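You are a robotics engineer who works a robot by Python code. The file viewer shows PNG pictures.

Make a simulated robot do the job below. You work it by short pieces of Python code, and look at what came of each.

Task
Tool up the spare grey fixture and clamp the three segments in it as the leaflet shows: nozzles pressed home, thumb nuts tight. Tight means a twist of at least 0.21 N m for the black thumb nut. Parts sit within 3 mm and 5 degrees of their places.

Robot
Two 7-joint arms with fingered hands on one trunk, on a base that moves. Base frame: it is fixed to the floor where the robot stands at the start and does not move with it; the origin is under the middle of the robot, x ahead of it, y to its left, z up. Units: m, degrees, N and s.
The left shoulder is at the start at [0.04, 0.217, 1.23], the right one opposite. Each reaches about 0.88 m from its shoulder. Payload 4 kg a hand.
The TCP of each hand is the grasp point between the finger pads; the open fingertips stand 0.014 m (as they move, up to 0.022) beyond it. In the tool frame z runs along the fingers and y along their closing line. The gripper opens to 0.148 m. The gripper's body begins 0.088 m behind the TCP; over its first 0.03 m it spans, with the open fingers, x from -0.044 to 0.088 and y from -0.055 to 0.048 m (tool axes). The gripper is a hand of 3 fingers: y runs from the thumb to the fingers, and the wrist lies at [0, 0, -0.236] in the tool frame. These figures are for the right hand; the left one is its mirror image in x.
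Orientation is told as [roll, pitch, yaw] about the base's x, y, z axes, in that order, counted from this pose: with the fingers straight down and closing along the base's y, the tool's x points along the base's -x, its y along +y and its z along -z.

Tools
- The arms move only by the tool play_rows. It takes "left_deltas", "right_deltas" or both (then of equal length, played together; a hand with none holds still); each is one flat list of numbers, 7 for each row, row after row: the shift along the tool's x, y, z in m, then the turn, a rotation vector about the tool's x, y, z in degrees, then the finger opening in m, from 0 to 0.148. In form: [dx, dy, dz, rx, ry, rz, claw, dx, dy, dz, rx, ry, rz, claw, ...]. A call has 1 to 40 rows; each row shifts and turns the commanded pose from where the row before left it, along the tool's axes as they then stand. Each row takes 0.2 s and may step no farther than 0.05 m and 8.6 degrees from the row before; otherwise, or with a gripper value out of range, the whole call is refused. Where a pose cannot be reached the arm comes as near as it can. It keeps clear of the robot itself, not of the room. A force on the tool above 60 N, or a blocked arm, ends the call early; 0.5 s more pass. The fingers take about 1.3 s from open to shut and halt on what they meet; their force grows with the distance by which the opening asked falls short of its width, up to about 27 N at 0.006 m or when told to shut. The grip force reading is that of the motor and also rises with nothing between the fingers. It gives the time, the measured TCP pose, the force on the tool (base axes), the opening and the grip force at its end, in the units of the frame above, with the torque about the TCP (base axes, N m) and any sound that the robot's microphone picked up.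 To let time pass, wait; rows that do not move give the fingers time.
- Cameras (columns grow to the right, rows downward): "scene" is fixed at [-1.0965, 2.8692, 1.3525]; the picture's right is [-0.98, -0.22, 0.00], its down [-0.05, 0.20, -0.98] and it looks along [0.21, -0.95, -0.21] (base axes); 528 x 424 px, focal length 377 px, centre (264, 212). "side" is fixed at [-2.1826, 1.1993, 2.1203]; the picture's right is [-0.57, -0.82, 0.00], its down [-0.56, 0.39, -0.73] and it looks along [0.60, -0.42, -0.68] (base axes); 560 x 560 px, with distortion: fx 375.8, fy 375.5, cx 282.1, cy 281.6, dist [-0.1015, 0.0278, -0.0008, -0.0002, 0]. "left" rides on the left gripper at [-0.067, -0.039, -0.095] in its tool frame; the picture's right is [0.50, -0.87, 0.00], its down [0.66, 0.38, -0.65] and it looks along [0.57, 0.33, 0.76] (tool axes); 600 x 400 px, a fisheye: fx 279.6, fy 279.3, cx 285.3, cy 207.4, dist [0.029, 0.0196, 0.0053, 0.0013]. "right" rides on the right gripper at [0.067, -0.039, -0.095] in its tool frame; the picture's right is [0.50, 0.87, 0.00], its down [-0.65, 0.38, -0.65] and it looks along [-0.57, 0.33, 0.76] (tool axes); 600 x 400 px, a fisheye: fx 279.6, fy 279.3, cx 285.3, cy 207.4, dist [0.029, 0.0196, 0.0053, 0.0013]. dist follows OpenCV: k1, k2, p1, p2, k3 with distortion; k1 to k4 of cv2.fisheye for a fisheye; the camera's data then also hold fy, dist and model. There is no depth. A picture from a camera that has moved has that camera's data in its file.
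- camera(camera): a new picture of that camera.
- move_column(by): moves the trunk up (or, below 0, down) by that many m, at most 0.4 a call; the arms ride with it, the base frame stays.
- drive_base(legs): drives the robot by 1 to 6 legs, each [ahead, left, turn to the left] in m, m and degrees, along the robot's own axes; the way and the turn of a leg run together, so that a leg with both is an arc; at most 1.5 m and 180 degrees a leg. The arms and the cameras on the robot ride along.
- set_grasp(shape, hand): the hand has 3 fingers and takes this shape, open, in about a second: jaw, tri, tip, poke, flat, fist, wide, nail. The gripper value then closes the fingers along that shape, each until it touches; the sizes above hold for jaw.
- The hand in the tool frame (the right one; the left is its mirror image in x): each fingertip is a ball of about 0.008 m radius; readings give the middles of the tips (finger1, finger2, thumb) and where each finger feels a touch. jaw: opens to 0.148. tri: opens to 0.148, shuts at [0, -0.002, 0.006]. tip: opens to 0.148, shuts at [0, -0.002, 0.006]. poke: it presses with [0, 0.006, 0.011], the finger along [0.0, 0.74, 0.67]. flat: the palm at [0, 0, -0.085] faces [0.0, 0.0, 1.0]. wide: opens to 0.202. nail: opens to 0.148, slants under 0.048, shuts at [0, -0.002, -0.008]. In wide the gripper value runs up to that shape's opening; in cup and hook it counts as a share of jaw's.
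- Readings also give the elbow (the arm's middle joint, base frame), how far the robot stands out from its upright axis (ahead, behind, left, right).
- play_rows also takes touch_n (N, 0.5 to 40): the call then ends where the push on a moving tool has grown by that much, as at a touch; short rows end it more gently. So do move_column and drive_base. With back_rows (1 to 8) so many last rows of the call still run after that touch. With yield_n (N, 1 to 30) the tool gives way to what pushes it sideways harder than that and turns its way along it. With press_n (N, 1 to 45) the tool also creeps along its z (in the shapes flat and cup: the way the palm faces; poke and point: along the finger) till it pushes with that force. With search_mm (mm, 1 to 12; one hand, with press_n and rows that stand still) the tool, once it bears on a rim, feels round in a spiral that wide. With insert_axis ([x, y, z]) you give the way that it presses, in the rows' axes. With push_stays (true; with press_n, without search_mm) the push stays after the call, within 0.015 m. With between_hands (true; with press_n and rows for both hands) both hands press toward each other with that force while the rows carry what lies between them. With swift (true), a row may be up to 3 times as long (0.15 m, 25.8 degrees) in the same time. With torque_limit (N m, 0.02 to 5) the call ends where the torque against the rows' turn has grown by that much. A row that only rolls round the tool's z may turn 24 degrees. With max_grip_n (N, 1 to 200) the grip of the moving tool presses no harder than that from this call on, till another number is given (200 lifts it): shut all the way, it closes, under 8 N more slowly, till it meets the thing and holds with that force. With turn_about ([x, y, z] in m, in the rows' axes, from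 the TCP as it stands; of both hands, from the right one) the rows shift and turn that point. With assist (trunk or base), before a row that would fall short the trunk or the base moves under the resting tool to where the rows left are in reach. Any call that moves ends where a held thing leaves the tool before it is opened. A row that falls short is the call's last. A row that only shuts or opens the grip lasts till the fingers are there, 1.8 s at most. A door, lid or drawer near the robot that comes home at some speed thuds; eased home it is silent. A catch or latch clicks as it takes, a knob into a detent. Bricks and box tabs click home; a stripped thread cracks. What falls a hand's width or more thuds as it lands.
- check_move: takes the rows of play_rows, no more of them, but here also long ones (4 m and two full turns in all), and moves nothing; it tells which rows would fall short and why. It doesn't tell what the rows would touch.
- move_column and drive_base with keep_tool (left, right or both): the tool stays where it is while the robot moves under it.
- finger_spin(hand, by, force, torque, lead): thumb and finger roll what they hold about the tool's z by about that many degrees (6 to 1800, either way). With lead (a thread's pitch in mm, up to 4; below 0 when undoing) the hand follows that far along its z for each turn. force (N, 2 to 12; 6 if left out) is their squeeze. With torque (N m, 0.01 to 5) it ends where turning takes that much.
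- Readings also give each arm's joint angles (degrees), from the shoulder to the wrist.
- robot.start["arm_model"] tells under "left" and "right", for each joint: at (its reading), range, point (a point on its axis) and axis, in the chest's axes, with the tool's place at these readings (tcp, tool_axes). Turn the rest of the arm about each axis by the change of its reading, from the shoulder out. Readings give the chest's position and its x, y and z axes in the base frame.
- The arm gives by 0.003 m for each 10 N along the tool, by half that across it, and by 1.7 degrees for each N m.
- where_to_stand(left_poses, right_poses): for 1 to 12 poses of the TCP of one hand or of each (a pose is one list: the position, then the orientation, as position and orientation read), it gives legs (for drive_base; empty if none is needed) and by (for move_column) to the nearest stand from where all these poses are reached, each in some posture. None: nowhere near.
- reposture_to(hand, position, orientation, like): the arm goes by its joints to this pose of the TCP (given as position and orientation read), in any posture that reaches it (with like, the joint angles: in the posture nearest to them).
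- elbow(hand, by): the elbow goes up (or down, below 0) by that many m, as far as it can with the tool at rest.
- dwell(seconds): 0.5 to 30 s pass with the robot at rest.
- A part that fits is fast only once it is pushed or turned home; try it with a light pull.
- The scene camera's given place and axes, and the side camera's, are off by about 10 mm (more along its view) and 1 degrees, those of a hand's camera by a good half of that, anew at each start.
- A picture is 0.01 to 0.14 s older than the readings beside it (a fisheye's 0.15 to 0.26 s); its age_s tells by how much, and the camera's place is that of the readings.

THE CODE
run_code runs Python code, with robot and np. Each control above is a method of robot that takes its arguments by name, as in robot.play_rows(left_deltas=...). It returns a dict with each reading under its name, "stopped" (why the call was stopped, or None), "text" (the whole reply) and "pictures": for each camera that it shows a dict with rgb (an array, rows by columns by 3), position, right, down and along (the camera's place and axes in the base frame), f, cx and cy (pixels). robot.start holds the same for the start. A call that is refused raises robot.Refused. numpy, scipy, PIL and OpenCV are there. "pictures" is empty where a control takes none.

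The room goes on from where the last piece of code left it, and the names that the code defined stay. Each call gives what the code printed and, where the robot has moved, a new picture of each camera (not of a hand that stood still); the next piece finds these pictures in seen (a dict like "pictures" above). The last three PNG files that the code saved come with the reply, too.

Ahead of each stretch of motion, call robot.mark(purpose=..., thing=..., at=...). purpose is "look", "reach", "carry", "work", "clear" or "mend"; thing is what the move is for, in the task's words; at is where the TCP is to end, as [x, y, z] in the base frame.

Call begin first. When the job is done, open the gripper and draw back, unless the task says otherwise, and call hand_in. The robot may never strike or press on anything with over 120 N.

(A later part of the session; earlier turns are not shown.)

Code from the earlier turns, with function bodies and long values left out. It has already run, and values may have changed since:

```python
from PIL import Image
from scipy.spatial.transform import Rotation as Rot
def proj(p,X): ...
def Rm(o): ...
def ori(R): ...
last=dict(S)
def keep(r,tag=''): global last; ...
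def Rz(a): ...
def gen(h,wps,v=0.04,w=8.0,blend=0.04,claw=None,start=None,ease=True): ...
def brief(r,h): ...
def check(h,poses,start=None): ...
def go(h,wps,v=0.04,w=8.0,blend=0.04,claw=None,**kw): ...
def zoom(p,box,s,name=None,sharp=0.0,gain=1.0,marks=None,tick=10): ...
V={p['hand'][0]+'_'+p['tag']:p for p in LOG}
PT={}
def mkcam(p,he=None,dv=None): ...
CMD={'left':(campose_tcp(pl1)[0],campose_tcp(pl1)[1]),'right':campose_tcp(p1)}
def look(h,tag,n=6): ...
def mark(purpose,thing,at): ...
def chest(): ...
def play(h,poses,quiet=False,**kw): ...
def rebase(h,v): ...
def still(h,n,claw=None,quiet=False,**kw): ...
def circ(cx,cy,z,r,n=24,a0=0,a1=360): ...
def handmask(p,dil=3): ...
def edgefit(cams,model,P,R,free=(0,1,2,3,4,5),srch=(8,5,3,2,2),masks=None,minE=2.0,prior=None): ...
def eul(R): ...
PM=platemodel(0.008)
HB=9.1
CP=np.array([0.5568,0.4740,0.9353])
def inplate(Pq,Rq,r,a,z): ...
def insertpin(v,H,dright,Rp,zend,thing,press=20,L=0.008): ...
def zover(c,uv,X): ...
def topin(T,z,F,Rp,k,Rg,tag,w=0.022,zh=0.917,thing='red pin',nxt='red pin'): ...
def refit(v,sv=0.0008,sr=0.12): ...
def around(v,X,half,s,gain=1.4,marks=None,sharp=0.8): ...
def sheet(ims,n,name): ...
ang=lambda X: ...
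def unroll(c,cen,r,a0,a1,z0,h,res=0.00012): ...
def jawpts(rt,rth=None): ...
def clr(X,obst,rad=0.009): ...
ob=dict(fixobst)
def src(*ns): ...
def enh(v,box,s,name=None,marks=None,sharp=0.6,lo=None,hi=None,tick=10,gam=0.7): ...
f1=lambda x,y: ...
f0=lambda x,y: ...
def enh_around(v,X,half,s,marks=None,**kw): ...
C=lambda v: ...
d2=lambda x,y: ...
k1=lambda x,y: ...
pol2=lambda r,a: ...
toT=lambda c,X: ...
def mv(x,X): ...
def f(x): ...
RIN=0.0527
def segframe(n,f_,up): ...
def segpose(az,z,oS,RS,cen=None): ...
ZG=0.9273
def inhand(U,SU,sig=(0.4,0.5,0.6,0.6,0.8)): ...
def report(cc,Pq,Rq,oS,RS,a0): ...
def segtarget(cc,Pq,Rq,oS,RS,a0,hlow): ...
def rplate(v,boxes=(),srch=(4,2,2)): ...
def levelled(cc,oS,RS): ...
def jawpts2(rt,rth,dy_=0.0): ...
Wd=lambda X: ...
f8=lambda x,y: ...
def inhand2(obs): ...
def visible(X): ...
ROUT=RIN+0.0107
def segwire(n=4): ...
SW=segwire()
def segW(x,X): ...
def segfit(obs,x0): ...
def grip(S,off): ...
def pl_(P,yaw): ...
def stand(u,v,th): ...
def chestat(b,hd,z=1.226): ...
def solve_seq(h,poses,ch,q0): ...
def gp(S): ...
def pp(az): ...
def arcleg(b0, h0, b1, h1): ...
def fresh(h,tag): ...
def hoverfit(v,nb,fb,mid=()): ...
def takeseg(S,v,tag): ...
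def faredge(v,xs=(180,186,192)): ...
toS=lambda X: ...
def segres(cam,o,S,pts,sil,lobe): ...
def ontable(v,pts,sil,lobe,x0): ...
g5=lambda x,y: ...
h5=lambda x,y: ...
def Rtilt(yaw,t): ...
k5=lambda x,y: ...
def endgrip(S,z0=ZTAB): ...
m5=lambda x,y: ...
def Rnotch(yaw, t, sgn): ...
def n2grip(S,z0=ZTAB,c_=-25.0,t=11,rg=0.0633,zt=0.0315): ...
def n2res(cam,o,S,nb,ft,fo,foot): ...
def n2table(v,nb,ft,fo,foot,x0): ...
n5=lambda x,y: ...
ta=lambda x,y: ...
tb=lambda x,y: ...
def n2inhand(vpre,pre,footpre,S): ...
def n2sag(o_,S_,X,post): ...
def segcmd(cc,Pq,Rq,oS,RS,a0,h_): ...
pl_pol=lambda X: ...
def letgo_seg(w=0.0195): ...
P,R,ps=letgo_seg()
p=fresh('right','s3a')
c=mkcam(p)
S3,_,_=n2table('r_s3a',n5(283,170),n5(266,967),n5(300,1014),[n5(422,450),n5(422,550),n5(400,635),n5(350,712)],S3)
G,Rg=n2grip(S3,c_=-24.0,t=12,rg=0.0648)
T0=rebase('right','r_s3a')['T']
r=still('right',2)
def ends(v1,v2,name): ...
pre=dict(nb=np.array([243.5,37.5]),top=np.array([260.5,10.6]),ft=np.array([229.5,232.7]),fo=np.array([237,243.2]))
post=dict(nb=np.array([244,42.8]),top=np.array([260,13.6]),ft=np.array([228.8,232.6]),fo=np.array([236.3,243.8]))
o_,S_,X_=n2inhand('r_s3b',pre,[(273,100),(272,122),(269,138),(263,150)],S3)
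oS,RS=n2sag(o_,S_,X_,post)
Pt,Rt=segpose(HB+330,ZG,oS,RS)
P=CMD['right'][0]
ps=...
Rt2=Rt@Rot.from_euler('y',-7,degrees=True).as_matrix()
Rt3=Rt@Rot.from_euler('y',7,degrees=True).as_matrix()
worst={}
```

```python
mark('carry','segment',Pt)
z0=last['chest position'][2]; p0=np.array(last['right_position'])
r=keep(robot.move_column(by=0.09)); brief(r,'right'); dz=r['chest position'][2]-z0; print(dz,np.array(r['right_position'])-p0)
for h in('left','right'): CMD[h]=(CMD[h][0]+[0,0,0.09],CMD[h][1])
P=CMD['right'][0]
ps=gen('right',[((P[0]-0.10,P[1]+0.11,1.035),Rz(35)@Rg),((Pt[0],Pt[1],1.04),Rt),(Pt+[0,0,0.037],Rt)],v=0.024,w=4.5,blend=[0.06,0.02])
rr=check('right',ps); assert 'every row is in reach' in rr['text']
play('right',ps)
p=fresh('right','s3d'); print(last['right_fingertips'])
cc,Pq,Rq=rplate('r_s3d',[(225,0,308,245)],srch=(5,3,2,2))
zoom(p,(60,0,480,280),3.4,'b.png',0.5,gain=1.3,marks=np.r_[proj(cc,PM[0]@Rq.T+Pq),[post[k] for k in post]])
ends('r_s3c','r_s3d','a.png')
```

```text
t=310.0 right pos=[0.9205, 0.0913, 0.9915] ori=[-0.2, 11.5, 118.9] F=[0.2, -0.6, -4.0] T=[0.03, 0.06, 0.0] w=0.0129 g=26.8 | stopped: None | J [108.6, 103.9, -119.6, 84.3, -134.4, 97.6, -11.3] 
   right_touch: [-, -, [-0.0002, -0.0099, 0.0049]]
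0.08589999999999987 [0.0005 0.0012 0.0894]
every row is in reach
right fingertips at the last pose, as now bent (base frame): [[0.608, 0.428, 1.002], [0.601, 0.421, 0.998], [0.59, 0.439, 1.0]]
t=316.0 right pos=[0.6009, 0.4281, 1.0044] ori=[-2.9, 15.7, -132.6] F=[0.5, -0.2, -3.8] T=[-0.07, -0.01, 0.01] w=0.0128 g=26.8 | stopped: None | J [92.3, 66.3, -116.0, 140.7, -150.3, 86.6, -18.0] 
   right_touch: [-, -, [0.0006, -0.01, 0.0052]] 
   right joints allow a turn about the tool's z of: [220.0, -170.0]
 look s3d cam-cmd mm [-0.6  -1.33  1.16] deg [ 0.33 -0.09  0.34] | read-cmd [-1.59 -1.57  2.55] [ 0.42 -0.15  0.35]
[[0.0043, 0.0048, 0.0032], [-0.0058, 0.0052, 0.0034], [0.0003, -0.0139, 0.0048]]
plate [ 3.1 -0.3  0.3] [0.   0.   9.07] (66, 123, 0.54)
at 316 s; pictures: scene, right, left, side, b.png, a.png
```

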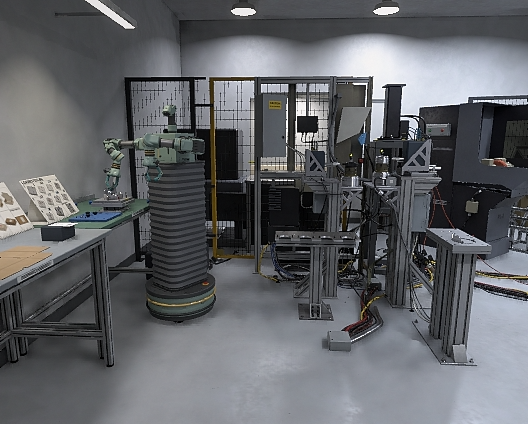

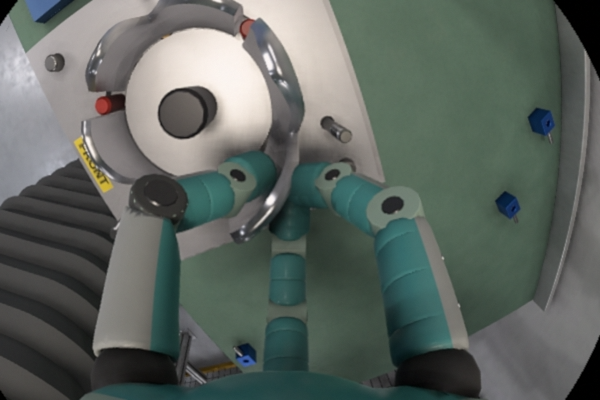

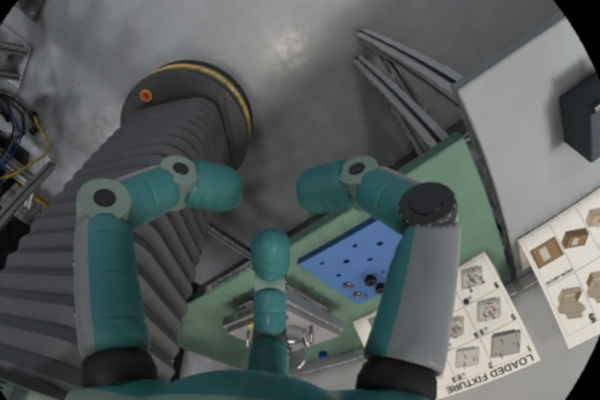

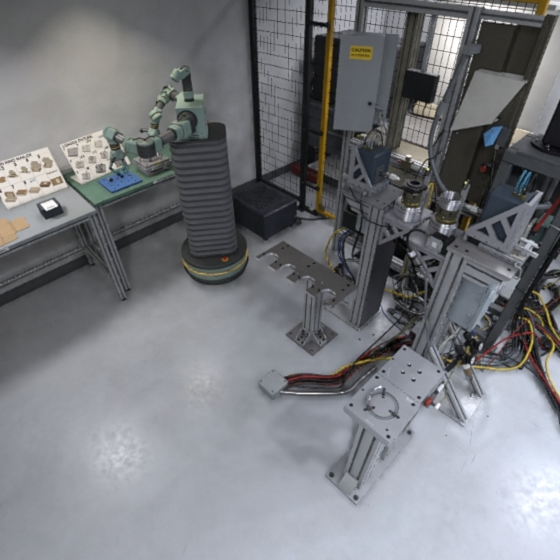

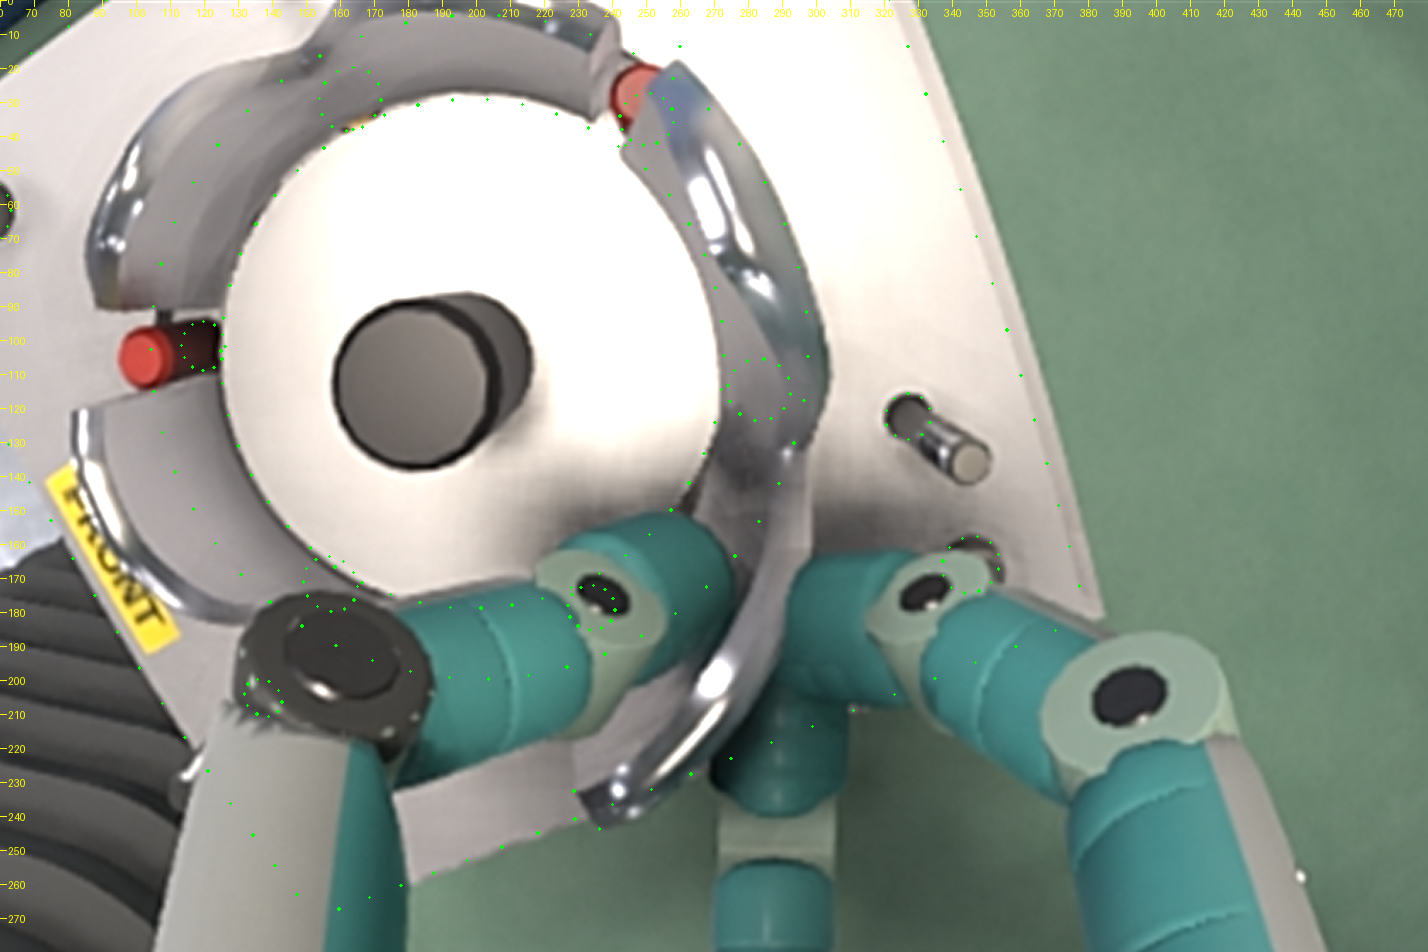

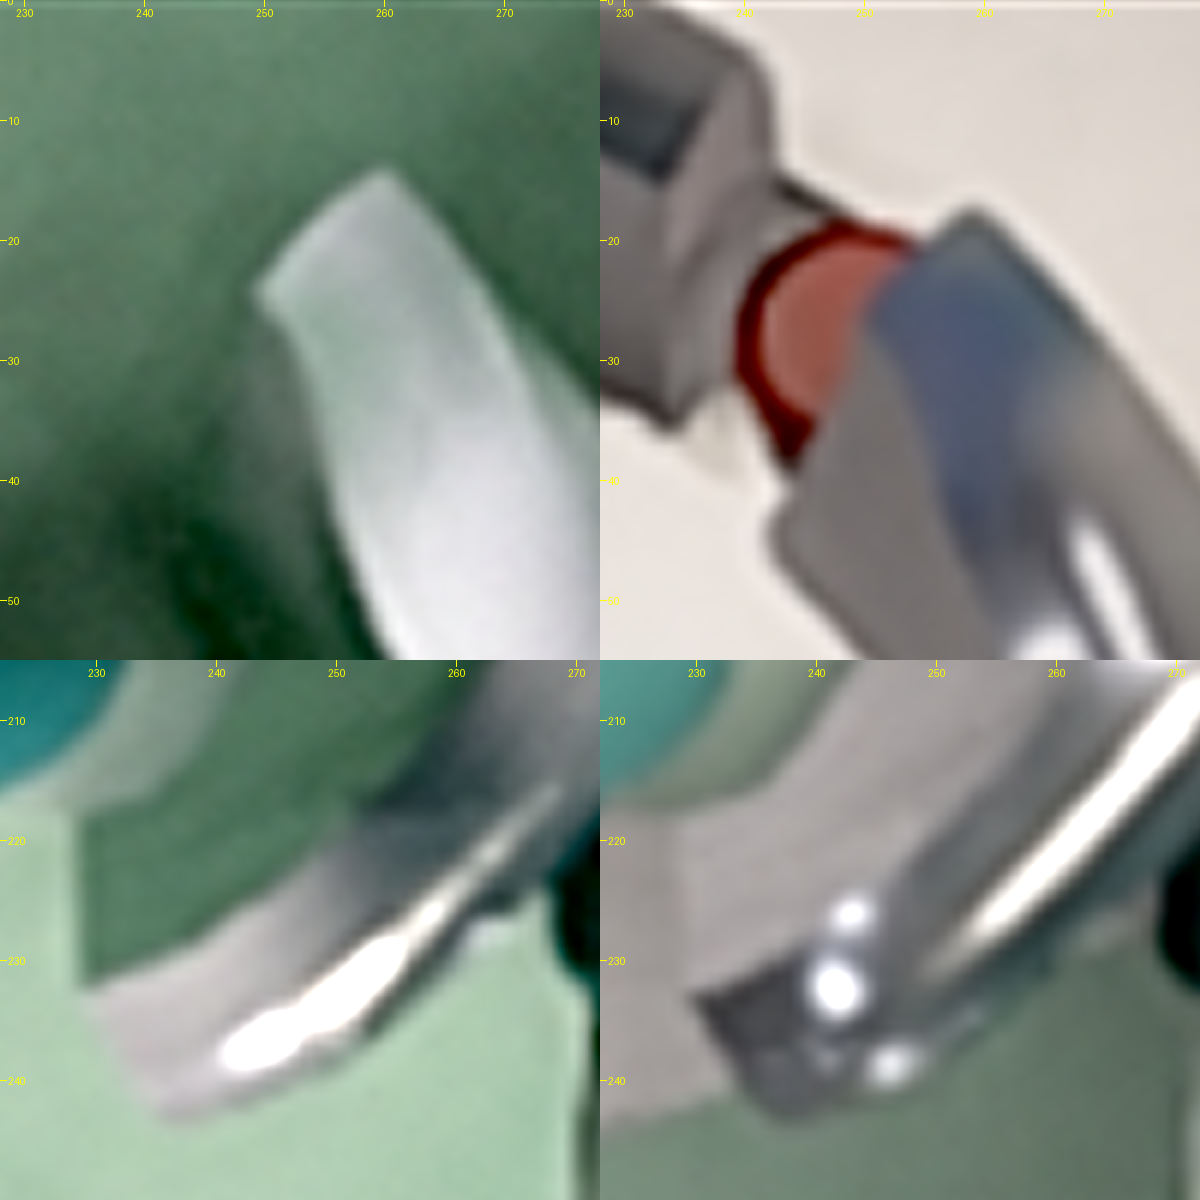

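```python
X,Tn=PM; rr_=np.hypot(X[:,0],X[:,1])
keepi=(np.abs(X[:,2])<1e-6)&((np.abs(rr_-0.050)<2e-4)|(np.max(np.abs(X[:,:2]),1)>0.0995))
print(keepi.sum())
def catm(*ms): return np.concatenate([m_[0] for m_ in ms]),np.concatenate([m_[1] for m_ in ms])
ZK=0.9728-CP[2]
PM2=catm((X[keepi],Tn[keepi]),*[circ(*pol2(0.058,a),0.0172,0.00575,12) for a in(30,150,270)],*[circ(*pol2(0.0867,a),0.0422,0.004,10) for a in(90,210,330)],circ(0,0,ZK-0.001,0.0136,24))
def rplate2(v,boxes=(),srch=(5,3,2,2),free=(0,1,2,5),model=None,P0_=None):
    cc=mkcam(V[v]); m=handmask(cc)
    for x0,y0,x1,y1 in boxes: m[y0:y1,x0:x1]=True
    Pq,Rq,q=edgefit([cc],PM2 if model is None else model,CP if P0_ is None else P0_,Rz(HB),masks=[m],srch=srch,free=free); print('plate',np.round((Pq-CP)*1000,1),eul(Rq),q); return cc,Pq,Rq
bx=[(243,0,308,245),(120,150,185,400),(380,180,480,400)]
cc,Pq,Rq=rplate2('r_s3d',bx,P0_=CP+[0.002,0,0])
cc,Pq6,Rq6=rplate2('r_s3d',bx,free=(0,1,2,3,4,5),P0_=Pq)
zoom(V['r_s3d'],(20,0,420,270),3.6,'a.png',0.5,gain=1.0,marks=proj(cc,PM2[0]@Rq6.T+Pq6))
for v in('r_s2v','r_s2u'): rplate2(v,[(228,0,305,245),(120,150,185,400)],free=(0,1,2,3,4,5))
```

```text
128
plate [ 3.3 -0.3 -0. ] [0.  0.  8.9] (77, 111, 0.35)
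plate [ 3.4 -0.4  0. ] [-0.24  0.18  8.85] (83, 114, 0.27)
plate [-1.  -1.1  3.5] [-0.46  0.99  9.24] (63, 105, 0.43)
plate [-0.7 -0.1 -0.3] [ 0.19 -0.06  9.07] (94, 111, 0.21)
at 316 s; pictures: a.png
```

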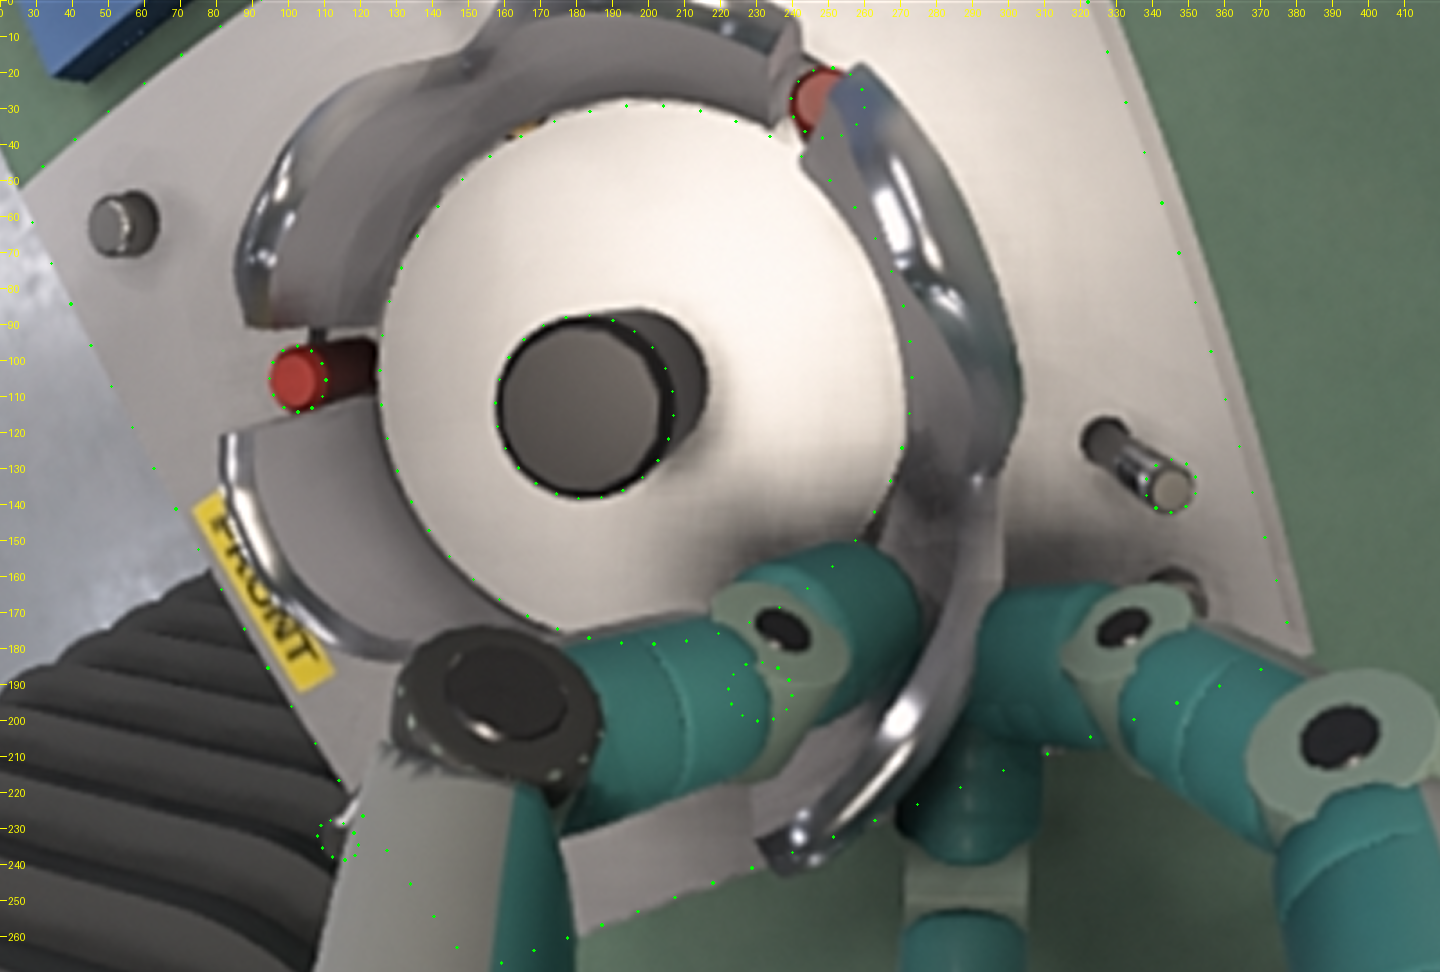

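```python
post=dict(nb=np.array([242.0,45.2]),top=np.array([259.1,17.1]),ft=np.array([229.5,233.1]),fo=np.array([236.6,243.8]))
oS,RS=n2sag(o_,S_,X_,post); Pq,Rq=0.5*(Pq+Pq6),Rz(8.9)
report(cc,Pq,Rq,oS,RS,330); print('tilt',np.degrees(np.arccos((cc['RT']@RS)[2,2])))
P1,R1=segcmd(cc,Pq,Rq,oS,RS,330,0.031); print(P1-CMD['right'][0],ori(R1),ori(CMD['right'][1]))
Tf=Pq+[0,0,-0.008]-Rq@Rz(330)@RS.T@oS-(Pq-CP); Rf=Rq@Rz(330)@RS.T
for sh in(0,0.005):
  for a in((0.0065,0.0145,0.0025),(0.016,0.016,0)): print(sh,a,{k:float(round(v*1000,1)) for k,v in clr(Tf+np.r_[pol2(sh,339-23-90),0]+jawpts2(*a)@Rf.T,ob).items() if v<0.03})
_=check('right',[(P1,R1,0.0),(P1-[0,0,0.033],R1,0.0)])
```

```text
shift [-0.96  0.07  1.51] turn [-1.5  -5.1  -0.38] [ 0.6  1.  -0.2 -2.1 -0.7  0.1  0.6  1.2 -1.9  0.1  3. ] sd [0.36 0.55 0.21]
ccw in r 47.3 da 2.57 h 36.5
ccw out r 58.0 da 2.22 h 36.2
mid in r 48.3 da -3.28 h 36.5
mid out r 59.0 da -2.57 h 36.3
cw in r 52.9 da -5.41 h 37.5
cw out r 63.5 da -4.39 h 37.4
tilt 1.4703571616511646
[ 0.0039  0.0009 -0.0057] [  -1.7463   16.4255 -133.3113] [  -2.7214   15.2932 -132.8994]
0 (0.0065, 0.0145, 0.0025) {'st2': 4.3, 'kn': 9.4, 'pC': 22.2}
0 (0.016, 0.016, 0) {'st2': -3.5, 'kn': 8.0, 'pC': 19.0}
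0.005 (0.0065, 0.0145, 0.0025) {'st2': 9.0, 'kn': 10.4, 'pC': 17.7}
0.005 (0.016, 0.016, 0) {'st2': 1.0, 'kn': 9.0, 'pC': 16.4}
every row is in reach
right fingertips at the last pose, as now bent (base frame): [[0.612, 0.429, 0.964], [0.605, 0.422, 0.961], [0.596, 0.44, 0.961]]
at 316 s; pictures: scene, side
```

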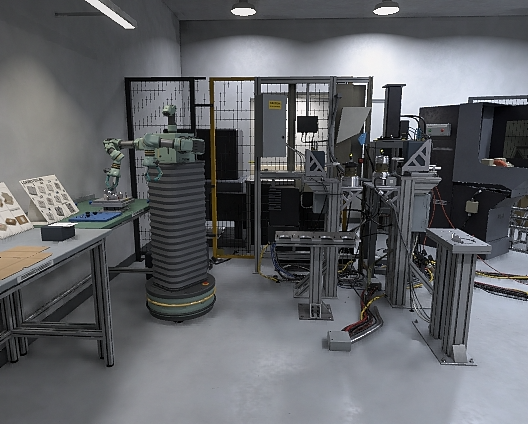

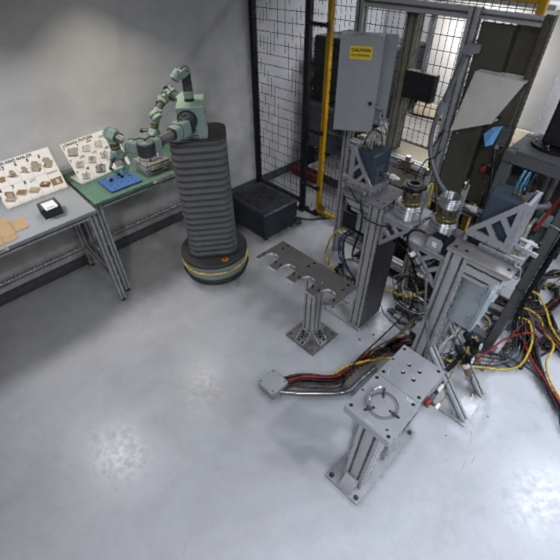

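```python
mark('carry','segment',P1-[0,0,0.031])
go('right',[(P1,R1)],v=0.003,w=2.2)
p=fresh('right','s3e')
cc,Pq,Rq=rplate2('r_s3e',[(238,0,308,245),(120,150,185,400),(380,180,480,400)],P0_=Pq)
report(cc,Pq,Rq,oS,RS,330)
print('pin B,A tops')
enh('r_s3e',(205,0,315,160),8,'a.png',lo=30,hi=250,marks=np.r_[proj(cc,np.r_[PM2[0]@Rq.T+Pq,[cc['T']+cc['RT']@(oS+RS@np.r_[pol2(r_,52.5),0]) for r_ in np.linspace(RIN,ROUT,5)],[cc['T']+cc['RT']@(oS+RS@np.r_[pol2(RIN-0.0005,a),0]) for a in np.linspace(52.5,-52.5,30)]]),[post[k] for k in post]])
P1,R1=segcmd(cc,Pq,Rq,oS,RS,330,0.0); print(P1-CMD['right'][0],ori(R1),ori(CMD['right'][1]))
```

```text
t=318.3 right pos=[0.6038, 0.4295, 0.9996] ori=[-1.8, 16.5, -133.2] F=[0.2, -0.3, -3.7] T=[-0.08, 0.0, 0.03] w=0.0128 g=27.4 | stopped: None | J [91.6, 65.5, -116.5, 140.4, -152.7, 87.8, -16.9] 
   right_touch: [-, -, [0.0, -0.0099, 0.0053]] 
   right joints allow a turn about the tool's z of: [210.0, -170.0]
 look s3e cam-cmd mm [-1.25 -1.45  1.89] deg [0.16 0.05 0.25] | read-cmd [-2.69 -1.24  3.3 ] [ 0.09 -0.01  0.13]
plate [ 2.5  0.3 -0.1] [0.   0.   9.02] (74, 118, 0.41)
ccw in r 52.8 da -1.06 h 31.3
ccw out r 63.5 da -0.93 h 31.2
mid in r 53.3 da -0.71 h 31.5
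mid out r 64.0 da -0.64 h 31.4
cw in r 53.4 da -0.03 h 31.7
cw out r 64.1 da -0.07 h 31.7
pin B,A tops
[-0.0003  0.0006 -0.0316] [  -1.8038   16.6976 -133.046 ] [  -1.7463   16.4255 -133.3113]
at 319 s; pictures: scene, right, side, a.png
```

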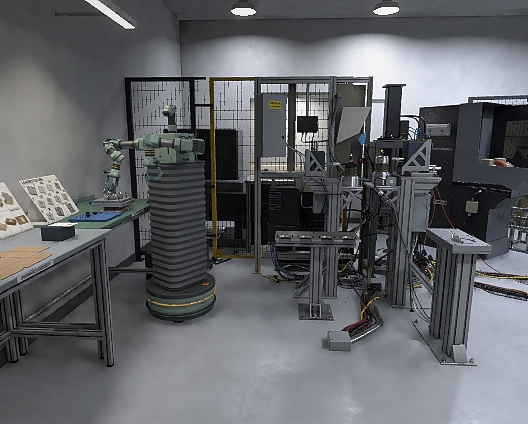

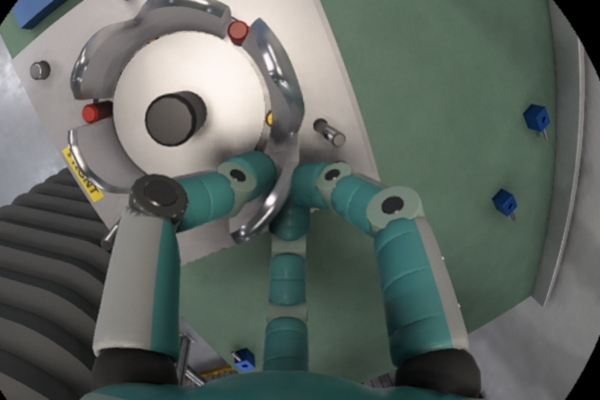

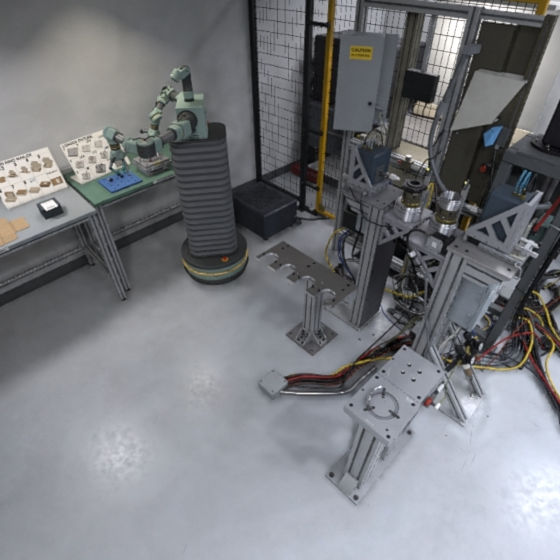

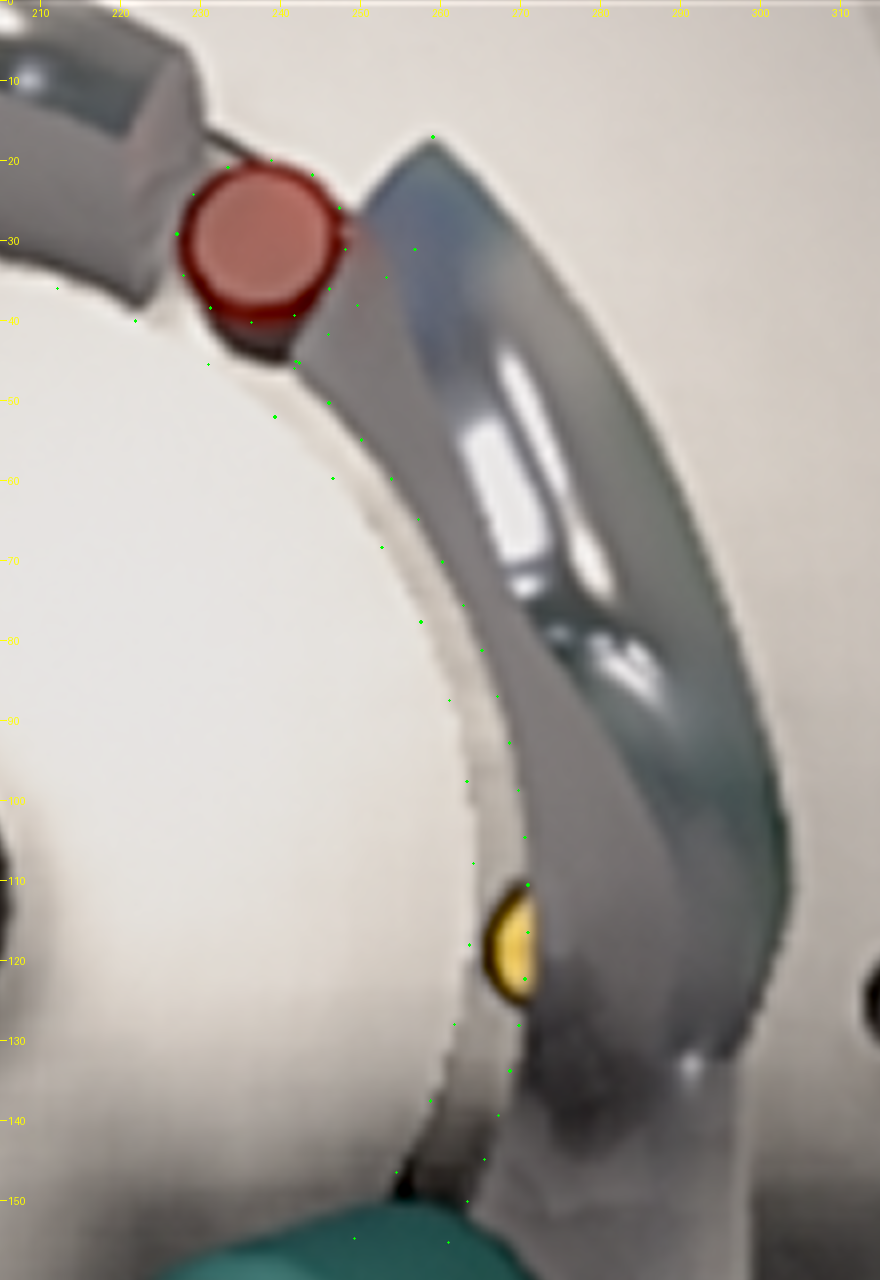

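```python
mark('carry','segment',P1)
ps=[(P1+[0,0,h_],R1,0.0) for h_ in(0.030,0.0275,0.024,0.020,0.016,0.012,0.008,0.0045,0.002,0.0005,-0.001)]
r=play('right',ps,touch_n=7)
r=still('right',2)
p=look('right','s3f')
cc,Pq,Rq=rplate2('r_s3f',[(238,0,308,245),(120,150,185,400),(380,180,480,400)],P0_=Pq)
report(cc,Pq,Rq,oS,RS,330)
enh('r_s3f',(150,0,400,260),5,'a.png',lo=20,hi=240,marks=[post[k] for k in post])
```

```text
t=321.5 right pos=[0.6038, 0.4298, 0.9665] ori=[-2.0, 17.0, -132.7] F=[0.3, -0.7, -1.9] T=[-0.01, -0.01, -0.02] w=0.0128 g=27.0 | stopped: None | J [86.0, 64.3, -117.6, 138.1, -158.4, 84.8, -14.1] 
   right_touch: [-, -, [-0.0001, -0.0106, 0.0053]] 
   right joints allow a turn about the tool's z of: [200.0, -170.0]
t=321.9 right pos=[0.6038, 0.4299, 0.9665] ori=[-2.0, 17.0, -132.7] F=[-0.6, -1.0, -2.6] T=[-0.04, 0.0, 0.0] w=0.0128 g=27.1 | stopped: None | J [85.9, 64.3, -117.6, 138.1, -158.4, 84.8, -14.1] 
   right_mean force: [-0.08, -0.32, -2.17] 
   right_touch: [-, -, [-0.0003, -0.0094, 0.0044]] 
   right joints allow a turn about the tool's z of: [200.0, -170.0]
 look s3f cam-cmd mm [-1.01 -0.93  1.77] deg [ 0.37 -0.19  0.41] | read-cmd [-2.29 -1.28  2.87] [ 0.35 -0.07  0.4 ]
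plate [ 2.8  0.4 -0.4] [0.   0.   8.95] (70, 110, 0.46)
ccw in r 52.5 da 0.36 h -0.6
ccw out r 63.2 da 0.35 h -0.6
mid in r 52.5 da 0.18 h -0.8
mid out r 63.2 da 0.20 h -0.8
cw in r 52.7 da 0.08 h -1.0
cw out r 63.4 da 0.12 h -1.1
at 322 s; pictures: scene, right, side, a.png
```

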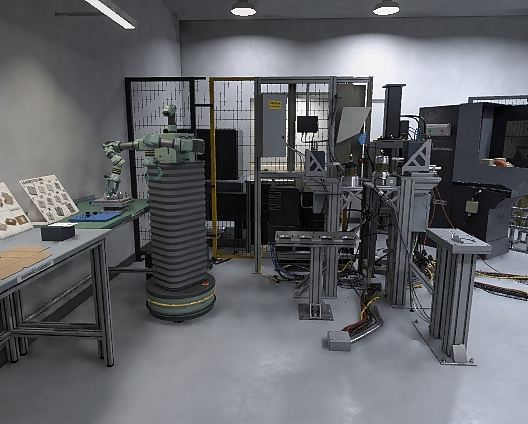

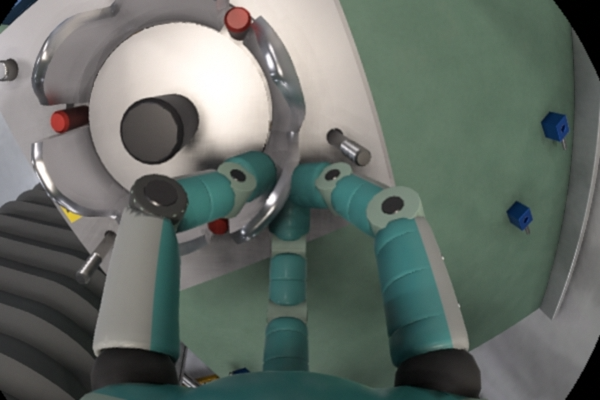

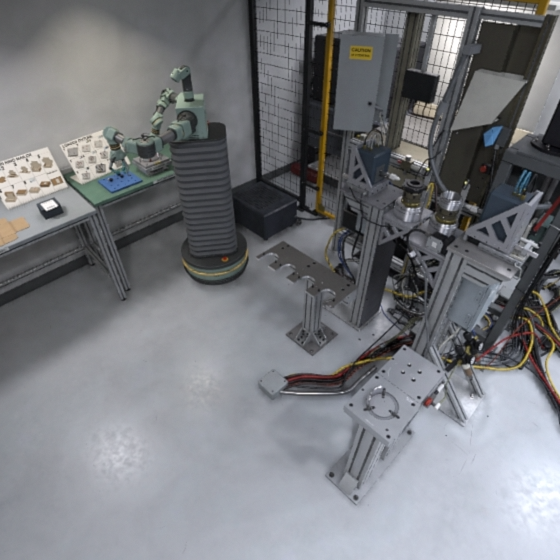

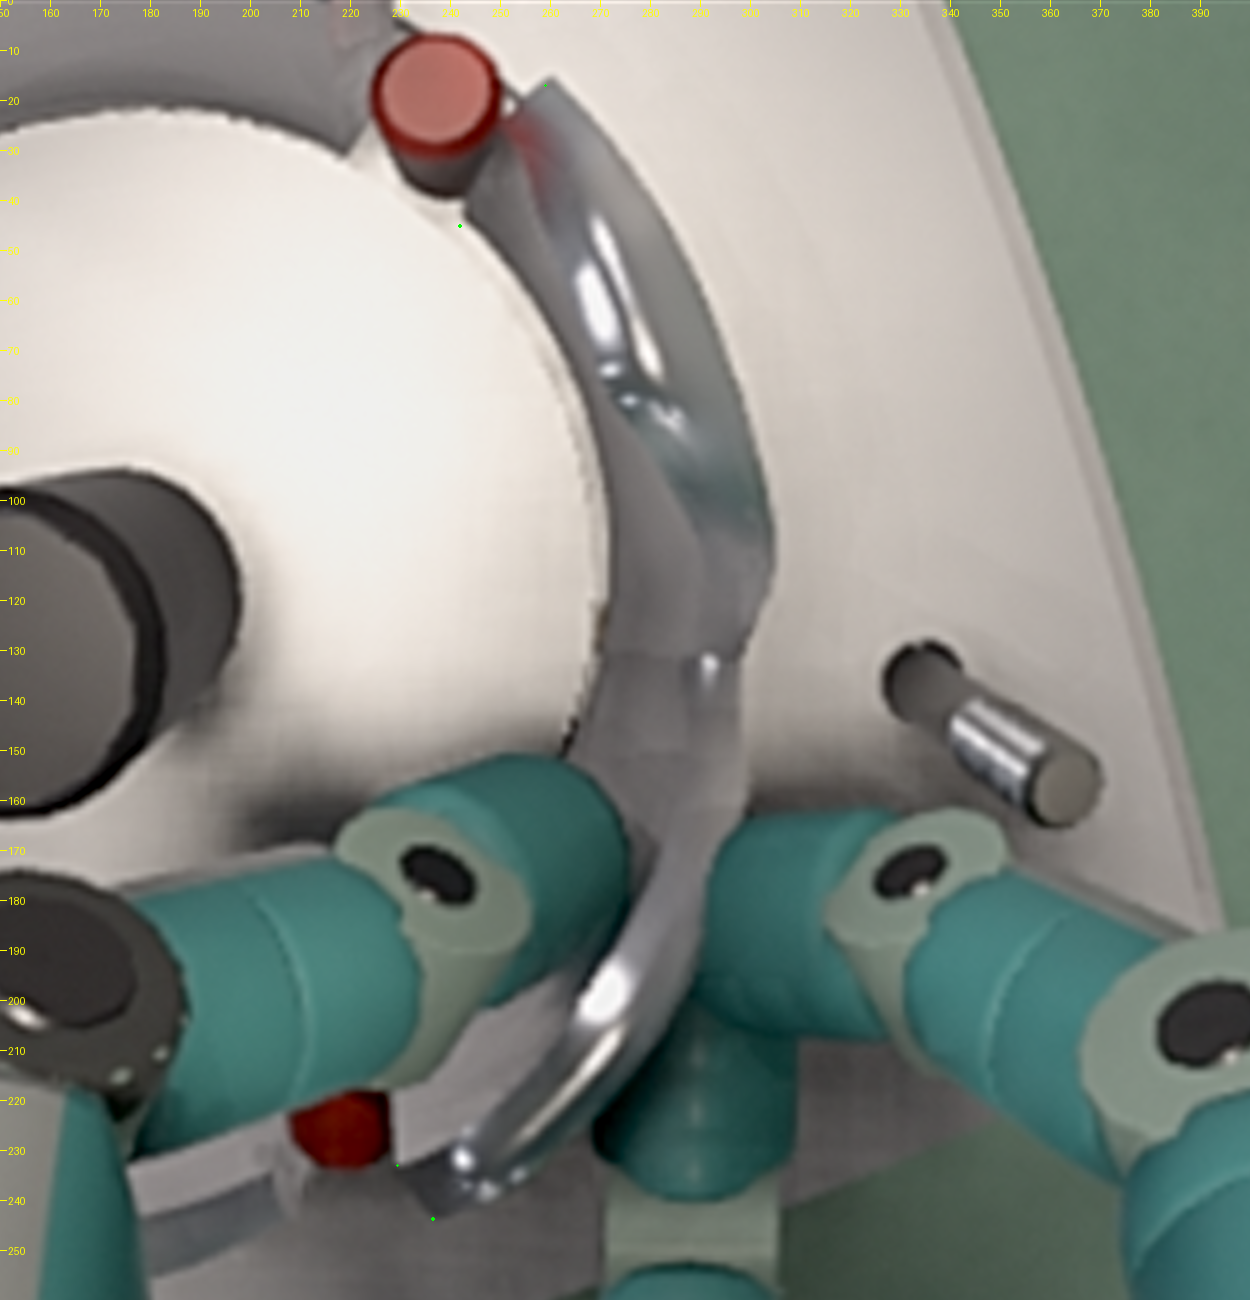

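```python
n2=PT['nz2']-[0,0,0.012]; n3=PT['nz3']-[0,0,0.012]
print(visible(n2)[:12]); print(visible(n3)[:12])
ims=[];org={}
for v,X in(('r_s2r',n2),('r_s2q',n2),('r_s2m',n3),('r_s2l',n3)):
    im,o=enh_around(v,X+[-0.003,-0.008,0],55,6.5,gam=0.6); ims.append(im); org[v]=o
sheet(ims,2,'a.png'); print(org)
ims=[]
for v,X in(('r_s3d',n2),('r_s3d',n3),('r_s1b',n2),('r_s2b',n3)):
    im,o=enh_around(v,X+[-0.003,-0.008,0],30,12,gam=0.6); ims.append(im); print(v,o)
sheet(ims,2,'b.png')
```

```text
[(np.float64(0.146), 'r_s2h'), (np.float64(0.147), 'r_s2k'), (np.float64(0.165), 'r_s2i'), (np.float64(0.165), 'r_s2j'), (np.float64(0.171), 'r_s2r'), (np.float64(0.183), 'r_s2s'), (np.float64(0.183), 'r_s2t'), (np.float64(0.198), 'r_s2q'), (np.float64(0.26), 'r_s3b'), (np.float64(0.269), 'r_s3c'), (np.float64(0.28), 'r_s3a'), (np.float64(0.393), 'r_k4')]
[(np.float64(0.192), 'r_s2p'), (np.float64(0.193), 'r_s2m'), (np.float64(0.206), 'r_s2n'), (np.float64(0.206), 'r_s2o'), (np.float64(0.215), 'r_s2l'), (np.float64(0.244), 'r_s2i'), (np.float64(0.244), 'r_s2j'), (np.float64(0.247), 'r_s2b'), (np.float64(0.255), 'r_s2q'), (np.float64(0.355), 'r_s3c'), (np.float64(0.365), 'r_s3a'), (np.float64(0.418), 'r_s3f')]
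{'r_s2r': (39, 93), 'r_s2q': (68, 77), 'r_s2m': (53, 59), 'r_s2l': (79, 45)}
r_s3d (473, 180)
r_s3d (508, 97)
r_s1b (31, 190)
r_s2b (-2, 50)
at 322 s; pictures: a.png, b.png
```

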